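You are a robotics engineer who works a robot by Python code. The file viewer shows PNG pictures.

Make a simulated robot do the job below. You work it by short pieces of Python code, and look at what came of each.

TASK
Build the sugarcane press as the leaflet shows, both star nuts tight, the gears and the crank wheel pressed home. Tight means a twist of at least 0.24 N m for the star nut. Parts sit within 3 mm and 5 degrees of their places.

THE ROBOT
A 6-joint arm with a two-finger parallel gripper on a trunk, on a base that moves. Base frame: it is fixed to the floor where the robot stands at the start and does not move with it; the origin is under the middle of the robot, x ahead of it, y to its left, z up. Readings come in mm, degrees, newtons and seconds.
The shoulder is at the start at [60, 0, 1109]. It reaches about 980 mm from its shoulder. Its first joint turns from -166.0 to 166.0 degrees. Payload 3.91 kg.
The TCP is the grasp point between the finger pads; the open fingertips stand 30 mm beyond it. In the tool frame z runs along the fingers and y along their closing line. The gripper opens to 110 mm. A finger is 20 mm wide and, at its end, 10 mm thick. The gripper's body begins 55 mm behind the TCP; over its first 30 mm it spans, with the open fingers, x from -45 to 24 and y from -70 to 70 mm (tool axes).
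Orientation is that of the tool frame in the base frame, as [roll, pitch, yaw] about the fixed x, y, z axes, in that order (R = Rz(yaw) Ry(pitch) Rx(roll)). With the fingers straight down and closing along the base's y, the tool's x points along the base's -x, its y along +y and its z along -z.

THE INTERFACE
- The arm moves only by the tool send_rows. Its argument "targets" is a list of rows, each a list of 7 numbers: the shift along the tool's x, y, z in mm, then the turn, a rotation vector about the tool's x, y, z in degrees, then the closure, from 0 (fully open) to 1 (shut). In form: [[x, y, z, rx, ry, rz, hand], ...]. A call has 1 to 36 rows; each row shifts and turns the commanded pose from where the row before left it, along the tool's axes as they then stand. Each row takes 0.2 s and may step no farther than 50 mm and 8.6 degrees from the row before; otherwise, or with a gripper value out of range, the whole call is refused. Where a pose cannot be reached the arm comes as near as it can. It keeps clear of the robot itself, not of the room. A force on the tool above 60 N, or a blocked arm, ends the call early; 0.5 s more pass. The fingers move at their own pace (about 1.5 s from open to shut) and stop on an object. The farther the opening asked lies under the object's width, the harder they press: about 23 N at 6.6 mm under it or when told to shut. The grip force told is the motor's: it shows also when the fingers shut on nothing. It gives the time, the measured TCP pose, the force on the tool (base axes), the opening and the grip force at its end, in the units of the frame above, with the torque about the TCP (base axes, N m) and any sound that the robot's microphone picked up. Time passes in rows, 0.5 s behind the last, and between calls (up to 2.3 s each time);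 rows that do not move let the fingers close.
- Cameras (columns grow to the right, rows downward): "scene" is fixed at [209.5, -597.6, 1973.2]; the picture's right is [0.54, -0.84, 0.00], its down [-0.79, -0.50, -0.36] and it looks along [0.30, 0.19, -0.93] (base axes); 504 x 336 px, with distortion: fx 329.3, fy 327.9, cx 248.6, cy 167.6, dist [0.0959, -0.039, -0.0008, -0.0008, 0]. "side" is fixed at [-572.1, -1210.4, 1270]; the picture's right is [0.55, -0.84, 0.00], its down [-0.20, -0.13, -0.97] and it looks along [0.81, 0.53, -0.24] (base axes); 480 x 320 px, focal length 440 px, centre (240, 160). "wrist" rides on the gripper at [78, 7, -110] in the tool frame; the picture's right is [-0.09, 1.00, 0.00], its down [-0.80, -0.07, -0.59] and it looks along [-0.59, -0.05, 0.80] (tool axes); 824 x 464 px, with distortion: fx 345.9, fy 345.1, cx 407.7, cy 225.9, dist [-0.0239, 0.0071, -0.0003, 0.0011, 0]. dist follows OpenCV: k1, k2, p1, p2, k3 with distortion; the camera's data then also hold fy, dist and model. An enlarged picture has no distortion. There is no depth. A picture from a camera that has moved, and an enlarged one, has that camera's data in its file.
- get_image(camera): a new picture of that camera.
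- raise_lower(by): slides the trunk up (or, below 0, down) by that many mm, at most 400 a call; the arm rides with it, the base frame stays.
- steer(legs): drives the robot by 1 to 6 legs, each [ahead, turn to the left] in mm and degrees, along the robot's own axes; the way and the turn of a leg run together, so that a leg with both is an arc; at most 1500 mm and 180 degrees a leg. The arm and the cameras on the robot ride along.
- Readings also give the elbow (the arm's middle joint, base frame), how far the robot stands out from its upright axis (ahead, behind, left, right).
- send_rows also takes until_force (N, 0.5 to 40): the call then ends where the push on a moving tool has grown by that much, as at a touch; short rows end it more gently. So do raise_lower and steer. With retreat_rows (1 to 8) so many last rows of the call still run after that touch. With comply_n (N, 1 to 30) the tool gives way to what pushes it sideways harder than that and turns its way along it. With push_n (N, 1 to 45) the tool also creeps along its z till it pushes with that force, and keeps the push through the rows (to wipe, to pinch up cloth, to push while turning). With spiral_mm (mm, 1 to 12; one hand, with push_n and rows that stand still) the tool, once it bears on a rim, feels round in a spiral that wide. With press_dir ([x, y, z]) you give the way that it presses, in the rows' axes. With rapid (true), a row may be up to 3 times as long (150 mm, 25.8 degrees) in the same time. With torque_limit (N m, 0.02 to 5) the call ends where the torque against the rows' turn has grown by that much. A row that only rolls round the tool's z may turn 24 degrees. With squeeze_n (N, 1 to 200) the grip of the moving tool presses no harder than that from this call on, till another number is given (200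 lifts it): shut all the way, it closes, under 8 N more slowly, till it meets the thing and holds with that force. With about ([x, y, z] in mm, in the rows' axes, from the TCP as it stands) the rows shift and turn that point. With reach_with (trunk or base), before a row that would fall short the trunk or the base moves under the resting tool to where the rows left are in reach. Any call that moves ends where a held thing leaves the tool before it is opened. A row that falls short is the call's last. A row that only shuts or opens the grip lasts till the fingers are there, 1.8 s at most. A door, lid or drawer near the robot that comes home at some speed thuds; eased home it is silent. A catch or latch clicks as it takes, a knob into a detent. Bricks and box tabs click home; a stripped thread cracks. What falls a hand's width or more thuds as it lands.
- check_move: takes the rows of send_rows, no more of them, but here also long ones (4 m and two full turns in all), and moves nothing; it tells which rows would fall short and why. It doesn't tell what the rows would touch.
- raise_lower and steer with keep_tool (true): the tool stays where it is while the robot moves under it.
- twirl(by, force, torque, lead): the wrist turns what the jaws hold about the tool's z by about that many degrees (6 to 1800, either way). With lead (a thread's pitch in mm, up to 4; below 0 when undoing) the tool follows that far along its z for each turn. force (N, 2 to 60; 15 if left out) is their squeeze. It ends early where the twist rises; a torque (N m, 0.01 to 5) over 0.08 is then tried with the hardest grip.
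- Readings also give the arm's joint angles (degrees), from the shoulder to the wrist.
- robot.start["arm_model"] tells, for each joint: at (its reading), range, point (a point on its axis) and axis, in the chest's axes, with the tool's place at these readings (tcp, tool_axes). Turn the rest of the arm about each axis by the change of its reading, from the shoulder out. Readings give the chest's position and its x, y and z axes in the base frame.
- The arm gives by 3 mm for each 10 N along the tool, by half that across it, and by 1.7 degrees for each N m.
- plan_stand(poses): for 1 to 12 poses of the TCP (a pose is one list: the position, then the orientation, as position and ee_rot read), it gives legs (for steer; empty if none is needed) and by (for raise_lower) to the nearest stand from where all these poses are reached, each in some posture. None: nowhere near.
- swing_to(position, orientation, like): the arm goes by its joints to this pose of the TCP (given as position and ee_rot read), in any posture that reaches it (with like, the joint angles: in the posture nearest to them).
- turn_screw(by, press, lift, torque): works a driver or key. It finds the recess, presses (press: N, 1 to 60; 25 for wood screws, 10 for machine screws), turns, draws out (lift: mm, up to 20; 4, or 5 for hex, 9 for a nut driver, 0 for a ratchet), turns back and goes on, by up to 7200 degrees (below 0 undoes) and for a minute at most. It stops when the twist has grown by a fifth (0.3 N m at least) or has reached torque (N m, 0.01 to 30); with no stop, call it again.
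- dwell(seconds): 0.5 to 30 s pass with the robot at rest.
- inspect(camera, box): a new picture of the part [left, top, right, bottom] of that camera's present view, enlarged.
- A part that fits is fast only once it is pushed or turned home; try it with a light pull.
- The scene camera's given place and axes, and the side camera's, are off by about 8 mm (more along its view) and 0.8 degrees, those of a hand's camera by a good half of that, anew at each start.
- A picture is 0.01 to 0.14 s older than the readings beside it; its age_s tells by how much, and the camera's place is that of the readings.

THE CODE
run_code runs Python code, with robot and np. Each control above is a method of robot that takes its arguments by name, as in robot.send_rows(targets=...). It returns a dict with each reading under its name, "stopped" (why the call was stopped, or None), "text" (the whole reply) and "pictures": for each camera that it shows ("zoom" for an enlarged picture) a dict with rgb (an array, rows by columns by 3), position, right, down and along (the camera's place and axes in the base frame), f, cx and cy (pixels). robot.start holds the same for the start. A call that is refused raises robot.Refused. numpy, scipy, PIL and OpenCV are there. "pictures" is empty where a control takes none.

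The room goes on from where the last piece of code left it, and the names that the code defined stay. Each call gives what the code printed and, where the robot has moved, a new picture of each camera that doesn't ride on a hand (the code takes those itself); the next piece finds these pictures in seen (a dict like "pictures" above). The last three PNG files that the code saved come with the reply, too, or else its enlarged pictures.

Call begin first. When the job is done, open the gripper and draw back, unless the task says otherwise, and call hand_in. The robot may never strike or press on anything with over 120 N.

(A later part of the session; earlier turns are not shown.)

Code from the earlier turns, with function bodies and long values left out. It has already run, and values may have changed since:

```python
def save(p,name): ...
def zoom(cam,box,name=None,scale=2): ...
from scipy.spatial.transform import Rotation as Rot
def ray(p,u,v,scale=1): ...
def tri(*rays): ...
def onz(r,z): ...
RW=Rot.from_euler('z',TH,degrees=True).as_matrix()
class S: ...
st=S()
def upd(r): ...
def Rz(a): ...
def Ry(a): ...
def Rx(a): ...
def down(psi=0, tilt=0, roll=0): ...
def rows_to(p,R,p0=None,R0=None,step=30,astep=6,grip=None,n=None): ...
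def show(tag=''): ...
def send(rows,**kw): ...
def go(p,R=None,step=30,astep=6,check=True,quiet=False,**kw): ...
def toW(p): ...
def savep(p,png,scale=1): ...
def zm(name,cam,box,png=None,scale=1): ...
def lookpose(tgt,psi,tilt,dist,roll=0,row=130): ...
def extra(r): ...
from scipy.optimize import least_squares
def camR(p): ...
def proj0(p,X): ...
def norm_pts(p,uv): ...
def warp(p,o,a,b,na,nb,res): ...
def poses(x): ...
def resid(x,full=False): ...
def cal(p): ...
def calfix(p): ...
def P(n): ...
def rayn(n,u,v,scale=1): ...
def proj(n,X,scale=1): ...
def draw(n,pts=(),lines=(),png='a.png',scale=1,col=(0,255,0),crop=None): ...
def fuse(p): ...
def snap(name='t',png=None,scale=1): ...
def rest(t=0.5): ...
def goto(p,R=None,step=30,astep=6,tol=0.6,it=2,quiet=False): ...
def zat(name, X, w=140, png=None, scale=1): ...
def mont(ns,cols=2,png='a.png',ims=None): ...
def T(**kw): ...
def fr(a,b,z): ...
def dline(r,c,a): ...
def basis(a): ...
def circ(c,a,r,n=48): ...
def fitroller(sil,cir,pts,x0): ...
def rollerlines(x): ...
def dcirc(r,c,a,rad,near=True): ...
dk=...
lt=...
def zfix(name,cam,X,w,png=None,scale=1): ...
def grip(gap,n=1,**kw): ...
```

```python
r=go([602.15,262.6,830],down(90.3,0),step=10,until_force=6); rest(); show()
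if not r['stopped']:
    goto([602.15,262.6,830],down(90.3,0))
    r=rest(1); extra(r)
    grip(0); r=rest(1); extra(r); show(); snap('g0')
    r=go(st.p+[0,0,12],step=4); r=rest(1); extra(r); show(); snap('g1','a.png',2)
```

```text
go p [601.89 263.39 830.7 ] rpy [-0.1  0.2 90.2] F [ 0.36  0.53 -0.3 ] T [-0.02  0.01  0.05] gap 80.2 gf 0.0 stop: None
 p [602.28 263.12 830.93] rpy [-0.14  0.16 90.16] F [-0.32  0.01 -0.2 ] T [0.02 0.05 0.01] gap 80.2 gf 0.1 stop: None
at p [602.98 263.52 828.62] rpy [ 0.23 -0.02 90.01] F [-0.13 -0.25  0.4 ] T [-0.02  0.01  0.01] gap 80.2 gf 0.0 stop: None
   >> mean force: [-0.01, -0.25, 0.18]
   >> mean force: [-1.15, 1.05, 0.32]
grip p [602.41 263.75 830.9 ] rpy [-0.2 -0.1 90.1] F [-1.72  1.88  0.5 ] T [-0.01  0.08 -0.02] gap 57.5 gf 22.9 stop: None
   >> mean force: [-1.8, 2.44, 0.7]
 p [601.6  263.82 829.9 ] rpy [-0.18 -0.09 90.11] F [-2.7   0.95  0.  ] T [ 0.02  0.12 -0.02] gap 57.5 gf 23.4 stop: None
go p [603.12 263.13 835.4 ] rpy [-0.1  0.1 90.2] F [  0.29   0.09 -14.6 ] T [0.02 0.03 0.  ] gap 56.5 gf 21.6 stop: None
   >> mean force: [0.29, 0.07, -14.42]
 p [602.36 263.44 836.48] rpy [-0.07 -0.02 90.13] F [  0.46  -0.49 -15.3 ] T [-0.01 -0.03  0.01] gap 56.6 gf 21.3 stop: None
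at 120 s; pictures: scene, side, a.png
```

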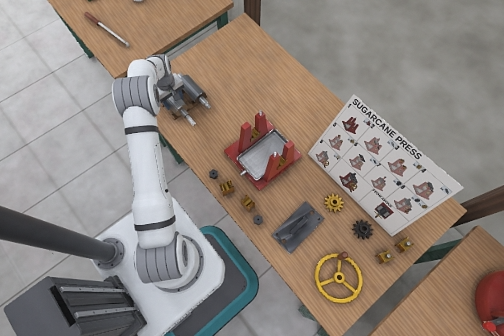

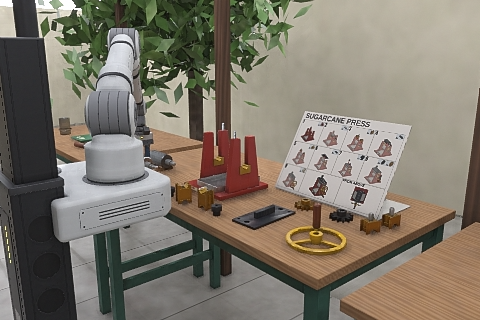

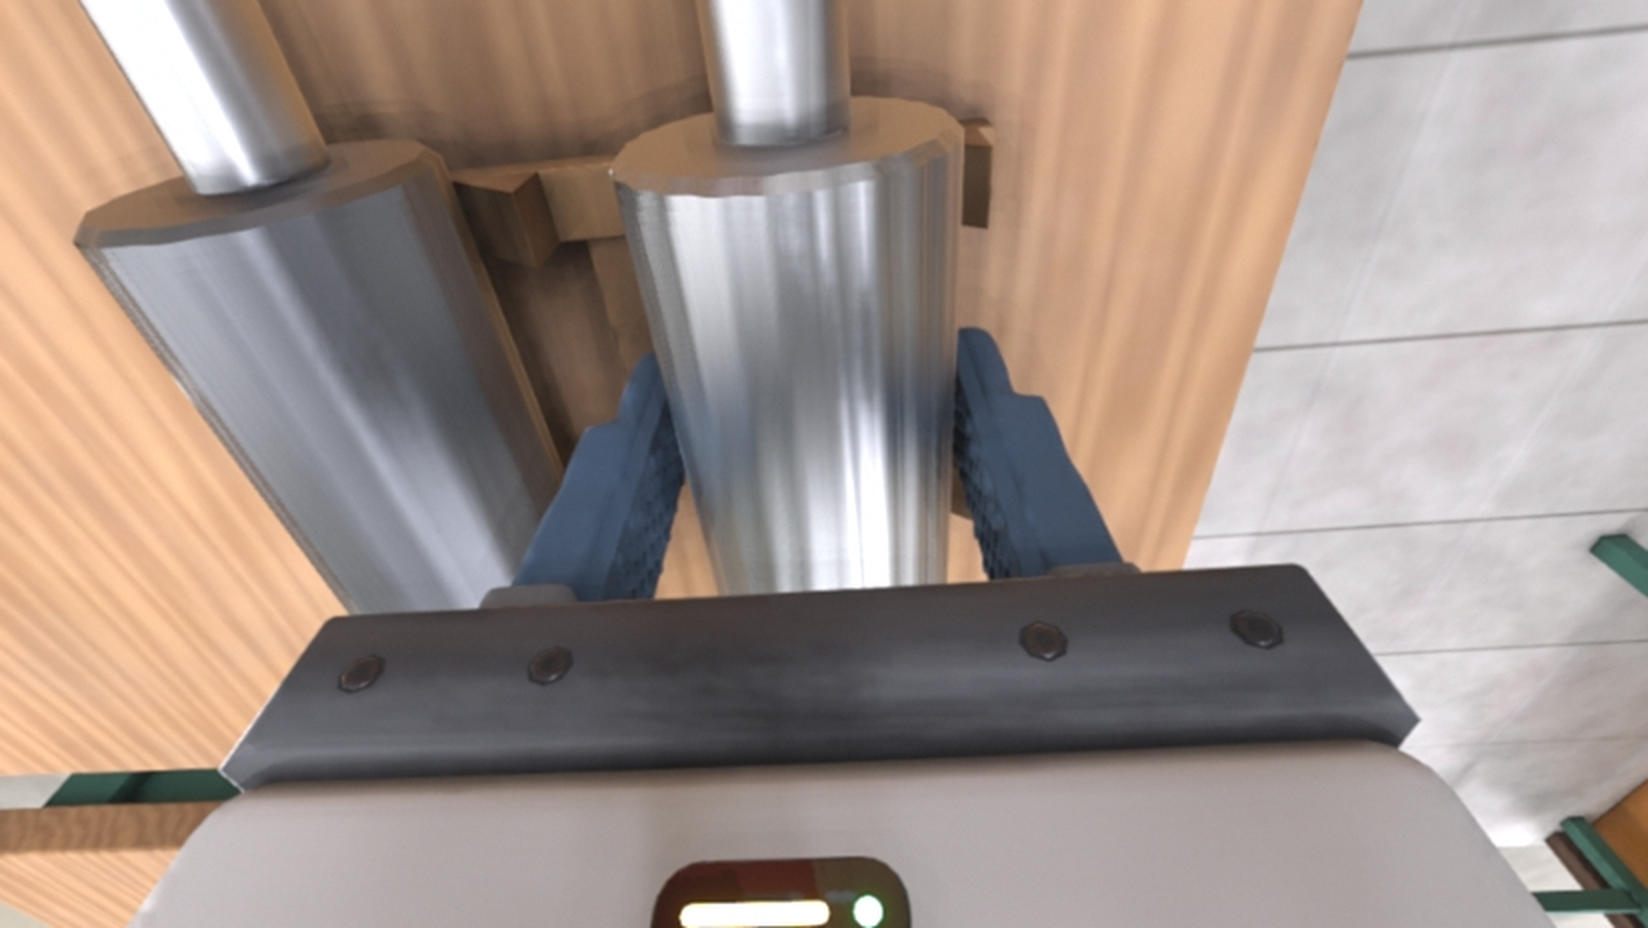

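```python
go(st.p+[0,0,60],step=8); rest(); snap('g2')
go([602,262,1065],down(90.3),step=15); rest()
goto(fr(0,-2.3,1065),down(90.3),step=18,it=1); snap('g3')
mont(['g0','g1','g2','g3'])
```

```text
go p [602.12 263.66 902.3 ] rpy [-0.1  0.  90.2] F [  0.66  -0.11 -14.  ] T [0.04 0.02 0.02] gap 56.6 gf 21.6 stop: None
go p [ 601.29  261.95 1068.1 ] rpy [-0.2  0.  90.2] F [  0.51   0.05 -14.5 ] T [ 0.03  0.01 -0.01] gap 56.6 gf 21.8 stop: None
at p [ 736.14 -153.39 1064.96] rpy [ 0.01 -0.17 90.54] F [  0.44  -0.07 -14.7 ] T [ 0.07 -0.01 -0.01] gap 56.6 gf 20.7 stop: None
tile 824 464
at 133 s; pictures: scene, side, a.png
```

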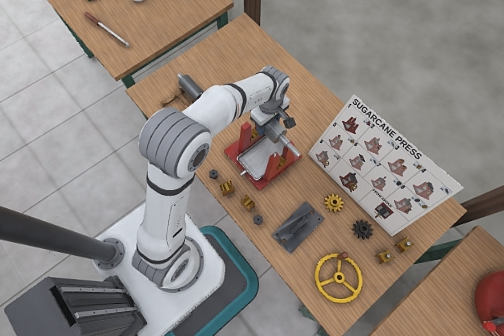

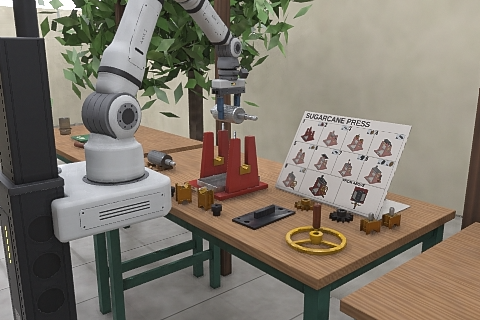

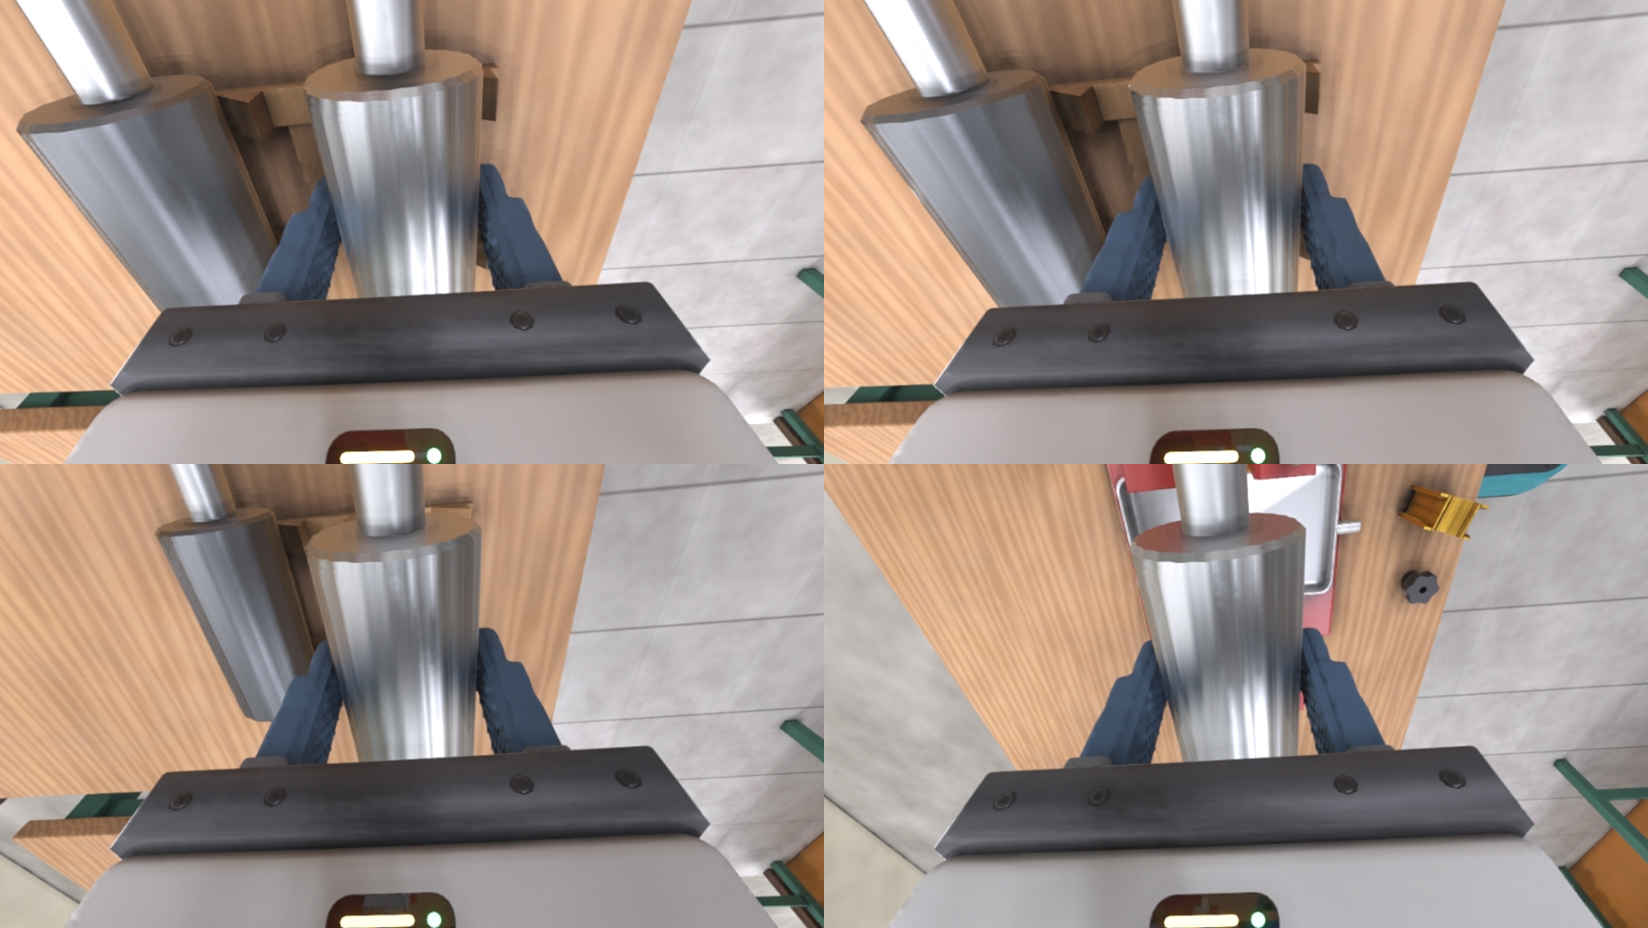

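```python
goto(fr(0,-1.9,1040),down(90.3),step=10)
r=go(fr(0,-1.9,940),down(90.3),step=6,until_force=5); rest(); show()
snap('t')
def framelines():
    L=[]
    for sa in (-1,1):
        for sb in (-1,1):
            L.append(np.array([fr(sa*a,sb*b,980.9) for a,b in [(19.2,64),(45.8,64),(45.8,84),(19.2,84),(19.2,64)]]))
    for sb in (-1,1):
        L.append(np.array([fr(a,sb*b,873) for a,b in [(-5.2,59.6),(5.2,59.6),(5.2,88.6),(-5.2,88.6),(-5.2,59.6)]]))
    return L
draw('t',lines=framelines(),png='a.png',scale=2)
zfix('t2','side',fr(0,0,930),110,'b.png',2)
```

```text
at p [ 737.83 -153.11 1038.32] rpy [ 0.36 -0.27 90.58] F [ -0.11  -0.66 -14.  ] T [ 0.09 -0.01 -0.04] gap 56.6 gf 22.4 stop: None
go p [ 738.16 -151.19  939.7 ] rpy [-0.5 -0.1 90.1] F [  0.01   0.32 -15.1 ] T [0.   0.03 0.01] gap 56.6 gf 21.7 stop: None
 p [ 737.35 -152.22  939.44] rpy [-0.49 -0.08 90.06] F [ -0.32   0.01 -14.7 ] T [ 0.04 -0.01 -0.01] gap 56.6 gf 21.2 stop: None
at 142 s; pictures: scene, side, a.png, b.png
```

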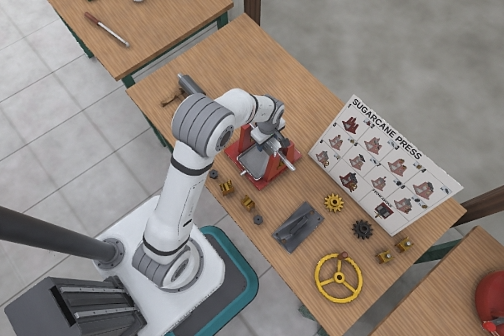

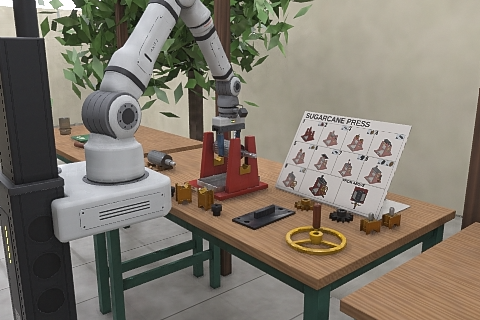

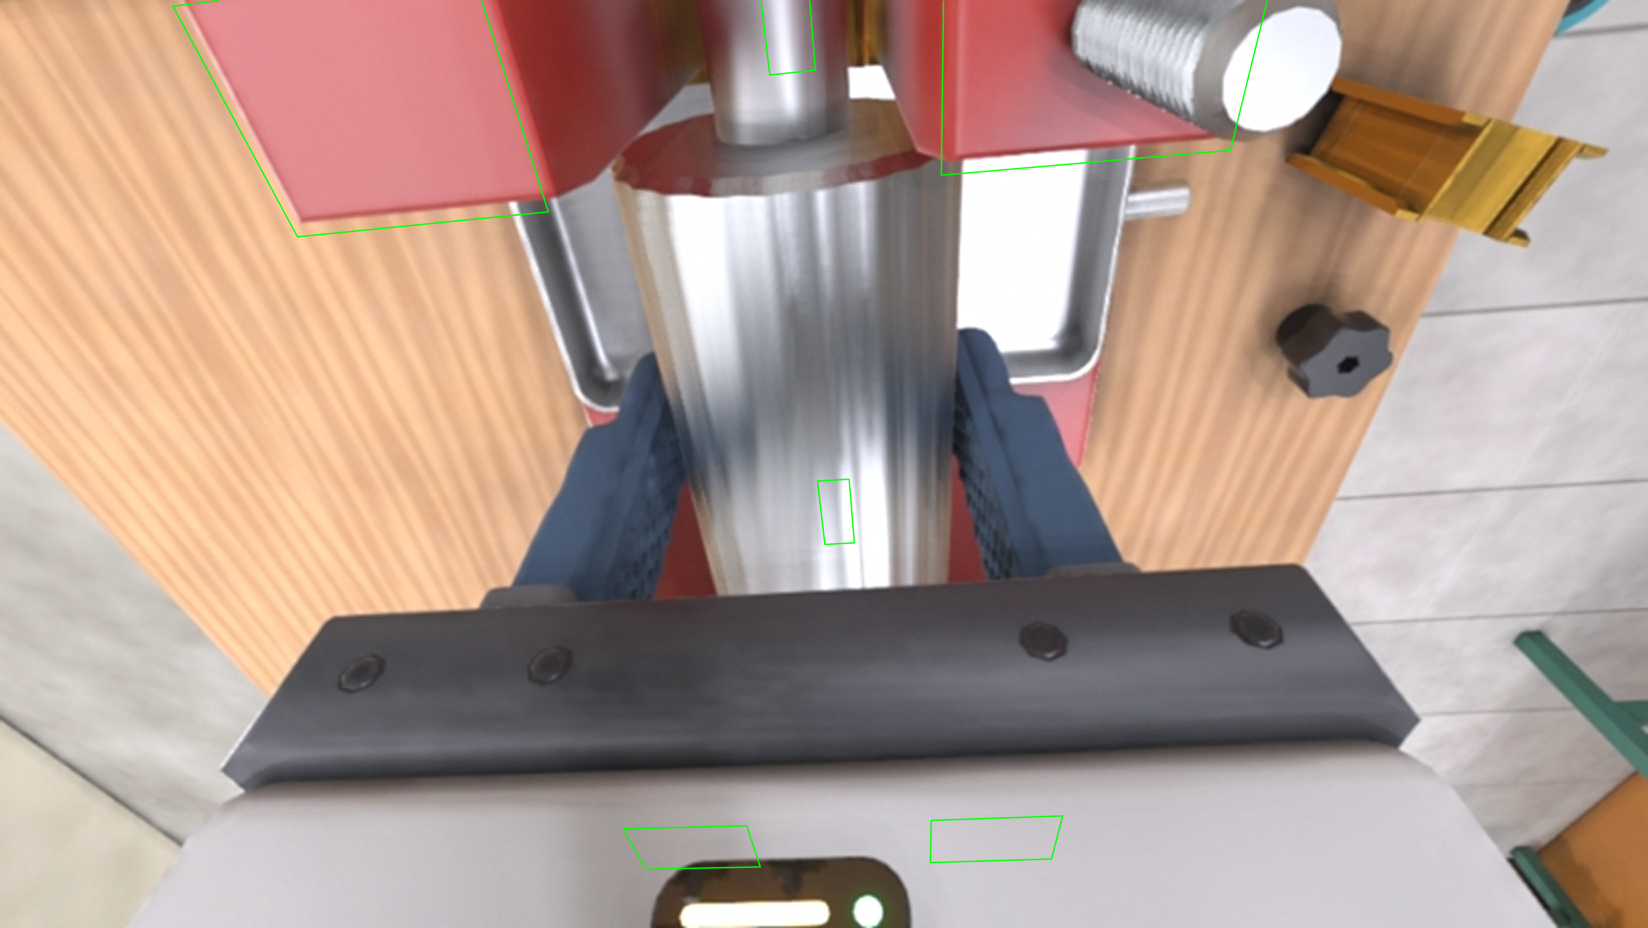

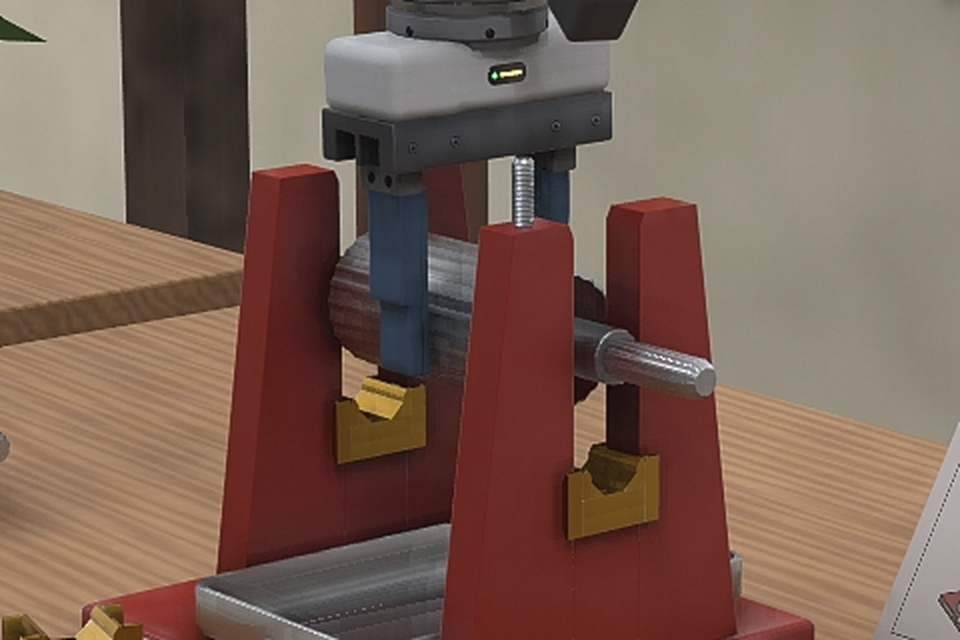

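```python
def camshift(n,pairs,scale=1,rot=False):
    # shift of the camera (room axes) that makes known points fit
    p=P(n)
    def f(x):
        q=dict(p); q['position']=p['position']+x[:3]
        if rot: q['right'],q['down'],q['along']=(Rot.from_rotvec(np.radians(x[3:])).as_matrix()@camR(p)).T
        e=[((proj0(q,X)[0]+0.5)*scale-0.5-np.array(uv))/1.5 for X,uv in pairs]
        return np.concatenate(e+[x[:3]/3]+([x[3:]/0.1] if rot else []))
    s=least_squares(f,np.zeros(6 if rot else 3)); print('shift',s.x,'res',s.fun[:2*len(pairs)]*1.5); return s.x
sh=camshift('t',[(fr(45.8,-64,980.9),(302,220)),(fr(19.2,-64,980.9),(548,198)),(fr(-19.2,-64,980.9),(945,160)),(fr(-32.6,-74,1006.5),(1283,68))],2)
c=st.p+np.array([0,1.9,-12]); a=Rz(0.1)@np.array([0,1.,0])
L=[circ(c-a*58.4,a,10.6),circ(c-a*58.4,a,26.7),circ(c-a*56.4,a,28.7)]
zm('t3','wrist',[280,0,520,135]); draw('t3',lines=L+framelines(),png='a.png',scale=2);
```

```text
shift [ 1.03  1.37 -0.47] res [-5.47  3.6   4.1  -0.21  7.9  -0.08 -3.96 -1.75]
at 142 s; pictures: a.png
```

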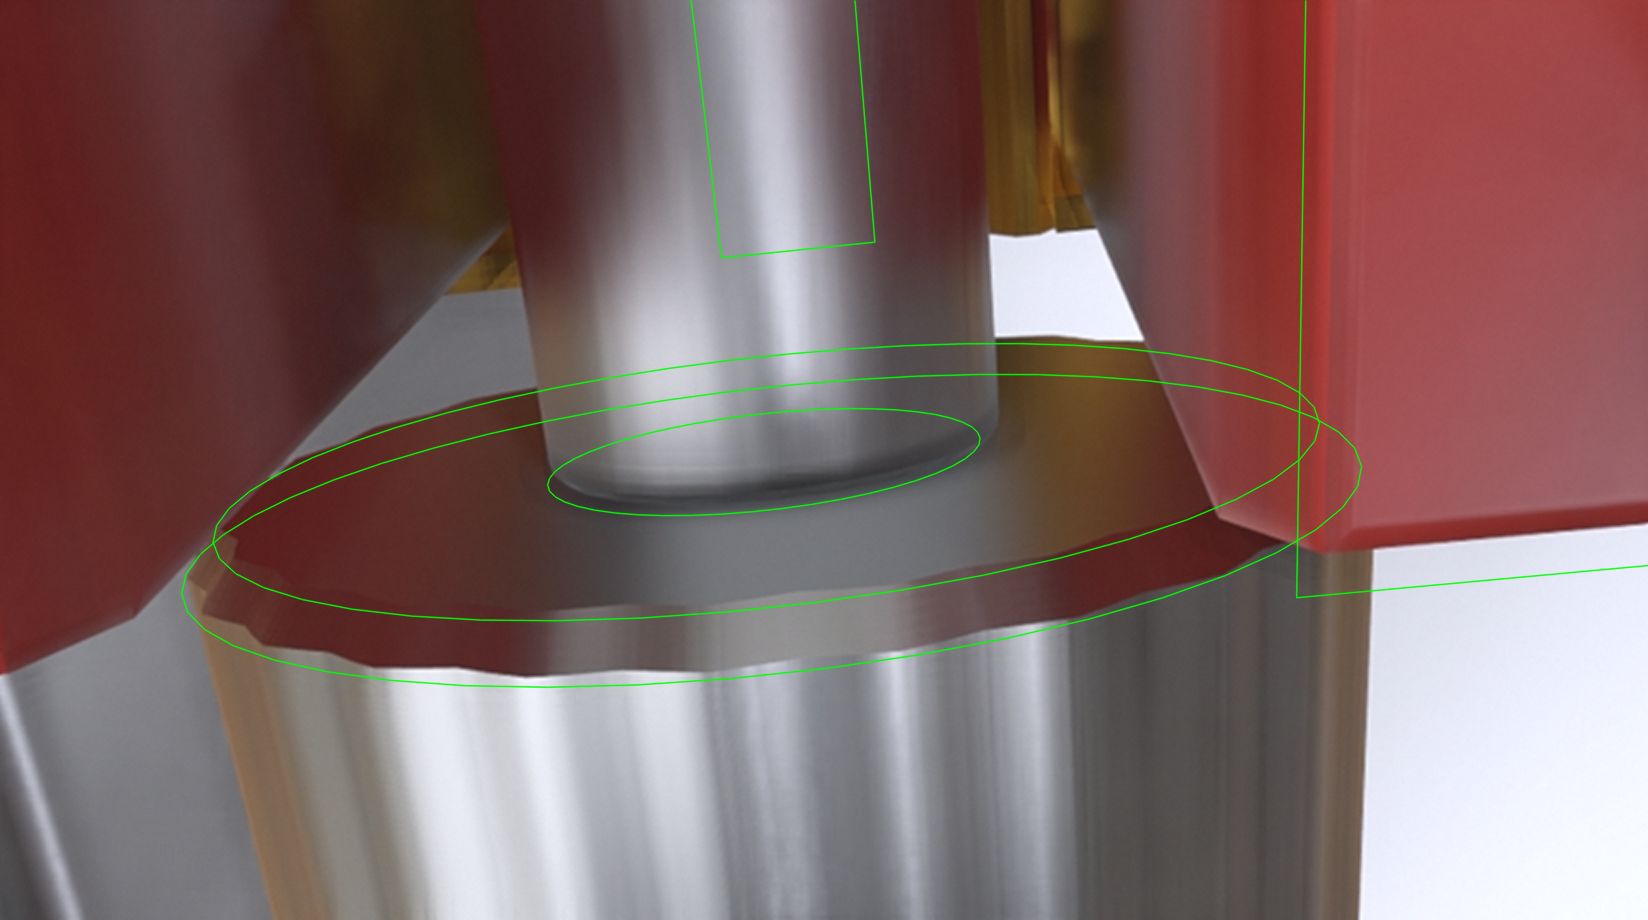

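```python
def rel(d,step=2,**kw):
    r=send(rows_to(st.p+np.array(d,float),st.R,step=step),**kw); show('rel'); return r
def meanF(t=1.0):
    r=upd(robot.dwell(seconds=t)); snap()
    m=[l for l in r['text'].split('\n') if 'mean force' in l]
    Fm=RW.T@np.array(r['mean force']) if 'mean force' in r else st.F
    st.Fm=Fm; extra2(r); print('  p',st.p,'Fmean',Fm,'T',st.T,'gap',r['finger_gap']); return Fm
def extra2(r):
    keys=('clock','position','ee_rot','ft_force','wrist_torque','finger_gap','gripper_force','joint angles','elbow','trunk travel','robot x','stands out','chest','joints allow','mean force')
    ex=[l for l in r['text'].split('\n') if not l.startswith(keys)]
    if ex: print('   >>',' | '.join(ex))
go(st.p+[0,-0.7,-4],down(90.3),step=4); meanF()
r=rel([0,0,-46],step=2,until_force=8); meanF()
```

```text
go p [ 737.2  -151.48  937.2 ] rpy [-0.   0.2 90.2] F [  0.84   0.67 -14.9 ] T [0.02 0.03 0.06] gap 56.6 gf 21.7 stop: None
  p [ 737.95 -152.    936.35] Fmean [ -0.17   0.12 -14.48] T [ 0.01  0.04 -0.03] gap 56.6
   >> stopped in row 23: the force on the tool changed by as much as was asked; the commanded pose now lies on the row's line, as far along as the tool got
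rel p [ 737.73 -153.2   896.7 ] rpy [ 0.   0.4 90.2] F [ -0.13  -0.25 -12.4 ] T [-0.15  0.03  0.01] gap 56.6 gf 22.1 stop: stopped in row 23: the force on the tool changed by as much as was asked; the commanded pose now lies on the row's line, as far along as the tool got
  p [ 737.5  -152.35  897.33] Fmean [ -0.25  -0.03 -13.72] T [ 0.1  -0.04  0.01] gap 56.6
at 150 s; pictures: scene, side
```

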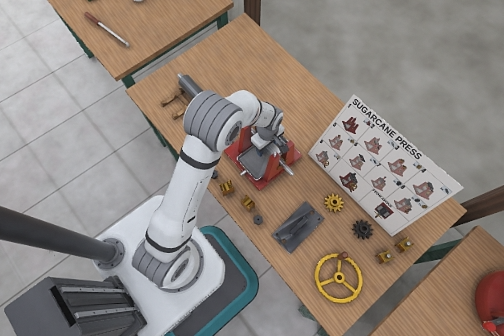

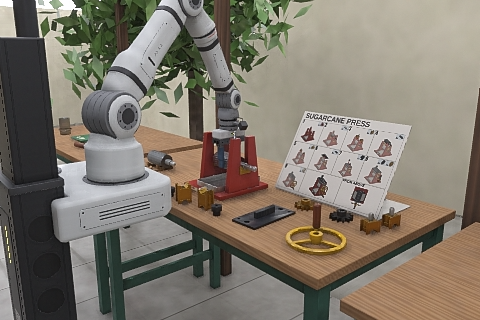

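```python
rel([0,0,-4.5],step=1); Fm=meanF()
if Fm[2]<-3:
    rel([0,0,Fm[2]*0.3],step=1); Fm=meanF()
if abs(Fm[2])<4:
    grip(80); meanF()
    rel([0,0,60],step=8); rest(); go(fr(0,-2,1070),down(90.3),step=20); rest()
    zfix('t2','side',fr(0,0,900),110,'b.png',2); zfix('t3','scene',fr(0,0,900),100,'a.png',2)
```

```text
rel p [ 736.91 -151.89  896.3 ] rpy [ 0.1  0.3 90.2] F [ 1.44 -3.01  0.4 ] T [-0.26  0.04 -0.14] gap 56.6 gf 21.8 stop: None
  p [ 737.67 -152.55  896.35] Fmean [ 1.17 -2.05  0.42] T [-0.07 -0.01  0.04] gap 56.6
   >> mean force: [0.03, 0.12, -1.22]
grip p [ 736.91 -151.89  896.  ] rpy [ 0.5  0.2 90.2] F [ 0.11 -0.7  -0.3 ] T [0.02 0.02 0.01] gap 79.9 gf 0.0 stop: None
  p [ 737.12 -152.93  896.75] Fmean [-0.11 -0.    0.26] T [0.   0.   0.03] gap 79.9
rel p [ 736.41 -152.66  952.3 ] rpy [ 0.5  0.2 90.2] F [-0.29 -0.4   0.6 ] T [ 0.   -0.01  0.  ] gap 79.9 gf 0.0 stop: None
go p [ 737.32 -150.5  1069.2 ] rpy [-0.2  0.1 90.6] F [ 1.51 -0.48 -0.1 ] T [-0.    0.01  0.01] gap 79.9 gf 0.0 stop: None
at 159 s; pictures: scene, side, b.png, a.png
```

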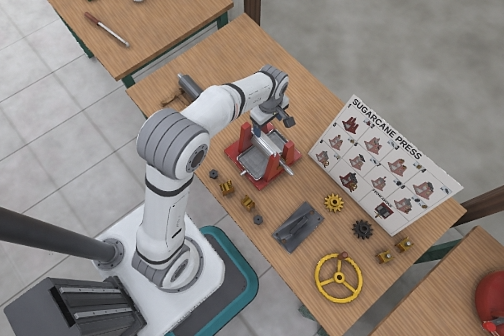

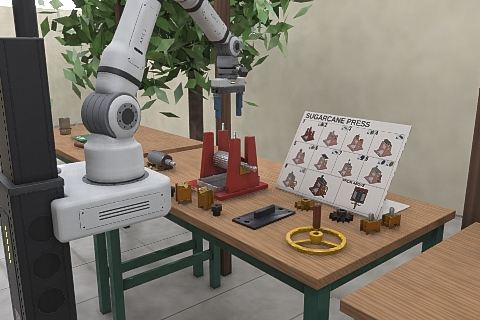

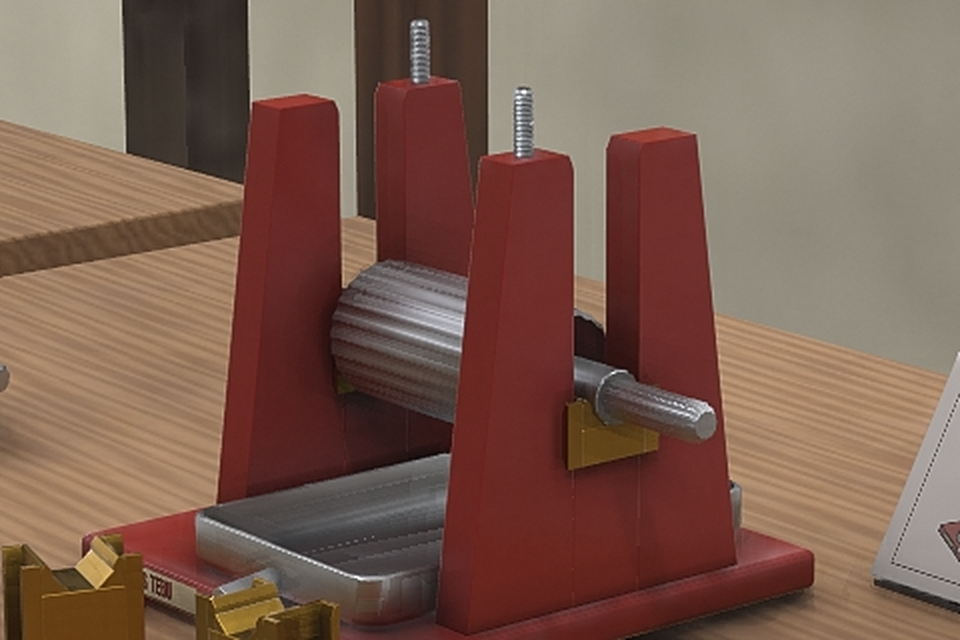

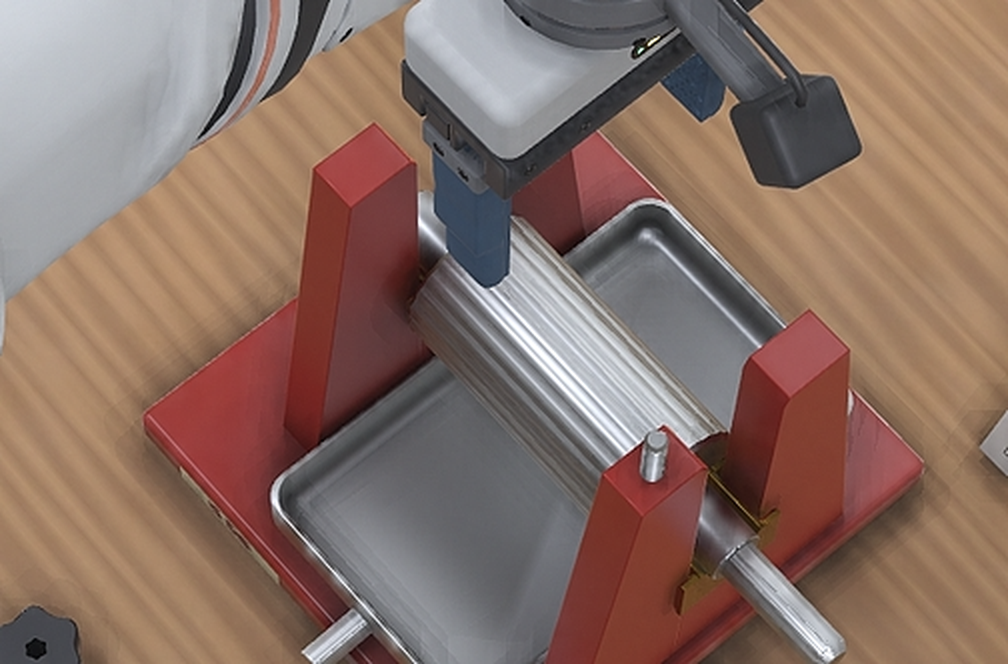

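```python
grip(110)
for p,R in [([530,-180,820],down(0)),([535,-270,820],down(90)),([535,-270,900],down(90)),([550,-338,800],down(0))]:
    print(robot.check_move(targets=rows_to(p,R,n=1))['text'])
goto([590,-200,1070],down(0,10),it=0)
goto([570,-215,920],down(0,15),it=0); snap('m0','a.png',2)
```

```text
>> mean force: [-0.18, -0.18, -0.19]
grip p [ 737.23 -150.53 1068.9 ] rpy [-0.3  0.1 90.8] F [0.19 0.06 0.3 ] T [-0.02 -0.01  0.01] gap 109.8 gf 0.0 stop: None
every row is in reach
would fall short: row 1 (row 1: joint 3 at its end (1 is at the shoulder); short by 13.0 mm and 0.0 degrees; the last pose is in reach with the trunk moved by 50.0 mm; with reach_with the robot looks for a place from which the rows are in reach)
would fall short: row 1 (row 1: joint 3 at its end (1 is at the shoulder); short by 25.0 mm and 0.0 degrees; the last pose is in reach with the trunk moved by -150.0 mm; with reach_with the robot looks for a place from which the rows are in reach)
every row is in reach
at p [ 589.7  -201.43 1070.05] rpy [ 0.05  9.76 -0.4 ] F [-0.18  0.26  0.4 ] T [-0.02 -0.02  0.03] gap 109.8 gf 0.1 stop: None
at p [ 569.05 -214.39  919.6 ] rpy [ 0.09 15.01  0.26] F [-0.23  0.77 -0.3 ] T [-0.02 -0.03  0.  ] gap 109.8 gf 0.1 stop: None
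at 167 s; pictures: scene, side, a.png
```

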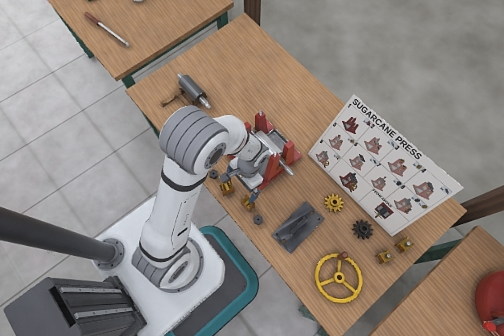

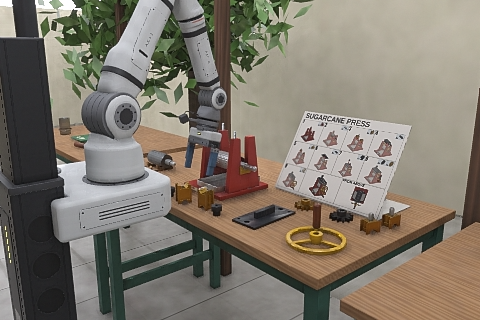

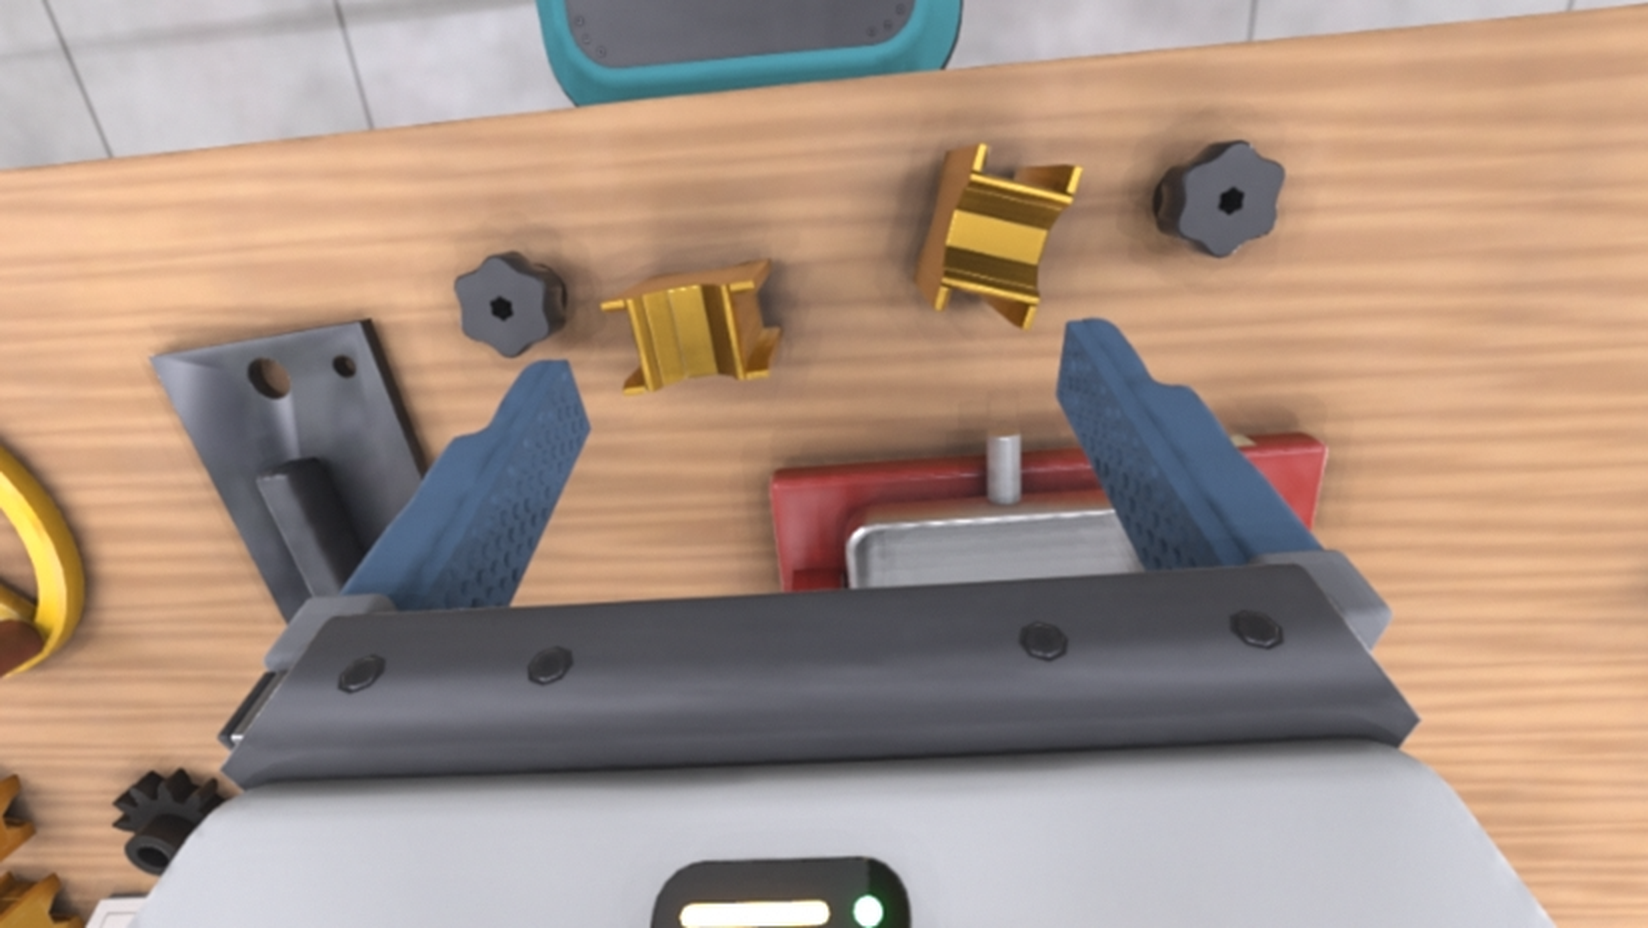

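```python
zm('mA0','wrist',[420,55,660,190],'a.png',2); zm('mB0','wrist',[200,100,440,235],'b.png',2)
```

```text
at 167 s; pictures: a.png, b.png
```

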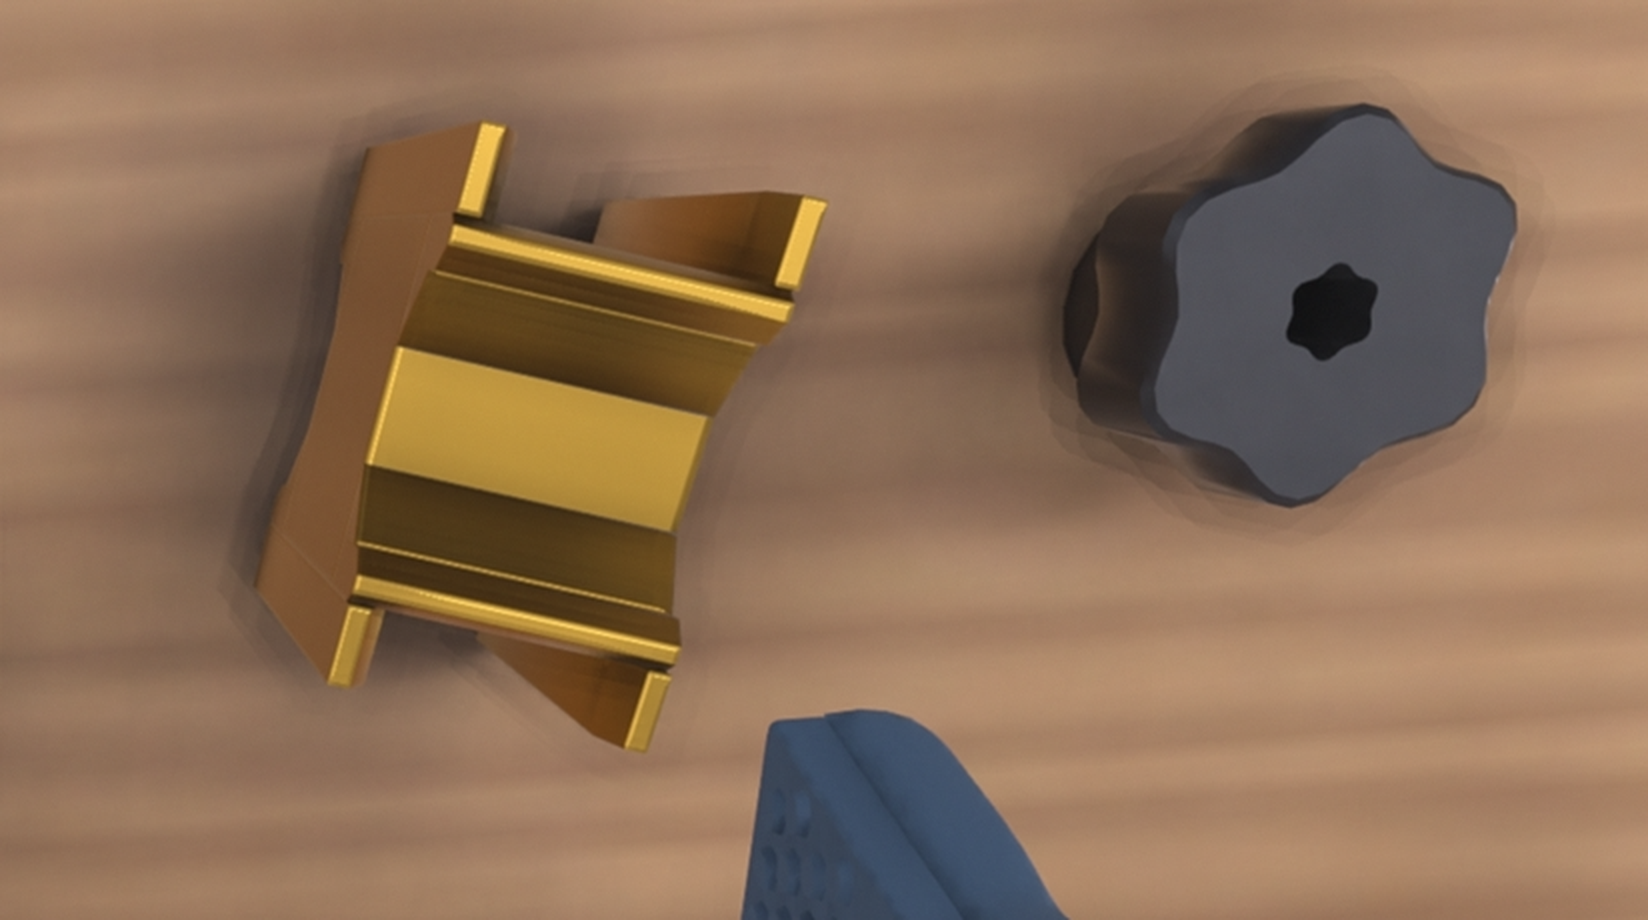

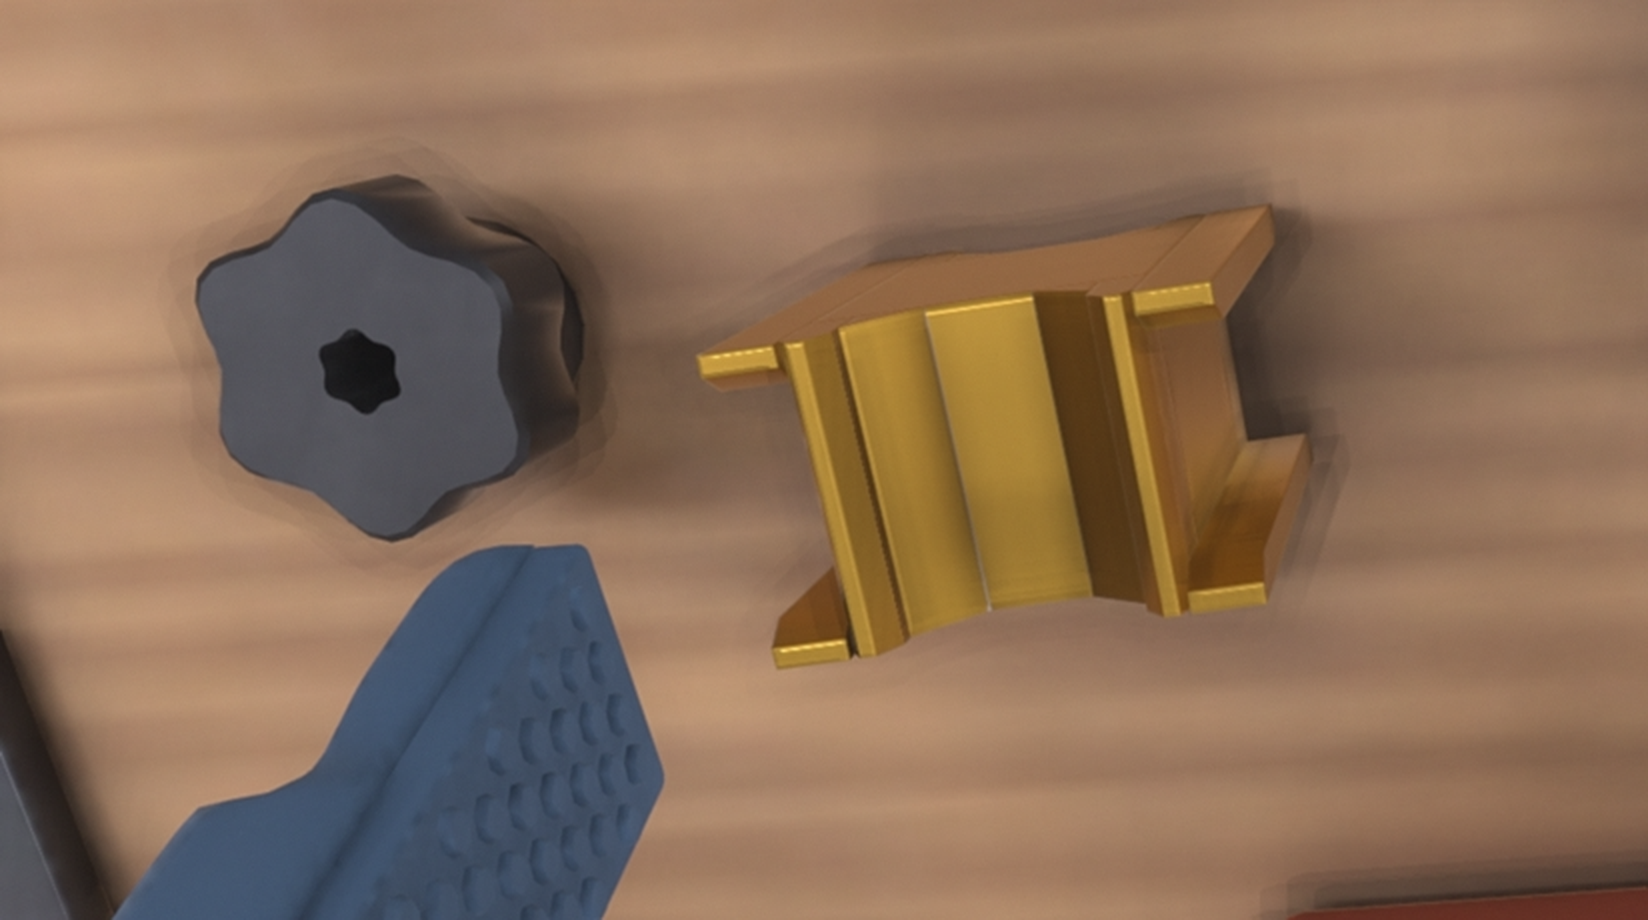

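```python
p,R=lookpose([545,-200,820],-60,-8,215,roll=-12); print(p,robot.check_move(targets=rows_to(p,R))['text'])
go(p,R,step=15); rest(); snap('m1','c.png',1)
zat('mA1',[530,-150,815],240,'a.png',2); zat('mB1',[545,-270,815],200,'b.png',2)
```

```text
[ 555.35 -181.42  908.31] every row is in reach
go p [ 555.66 -181.89  909.3 ] rpy [-12.2  -8.  -60.5] F [ 0.43 -0.39 -0.3 ] T [-0.01  0.01 -0.02] gap 109.8 gf 0.0 stop: None
at 170 s; pictures: scene, side, c.png, a.png, b.png
```

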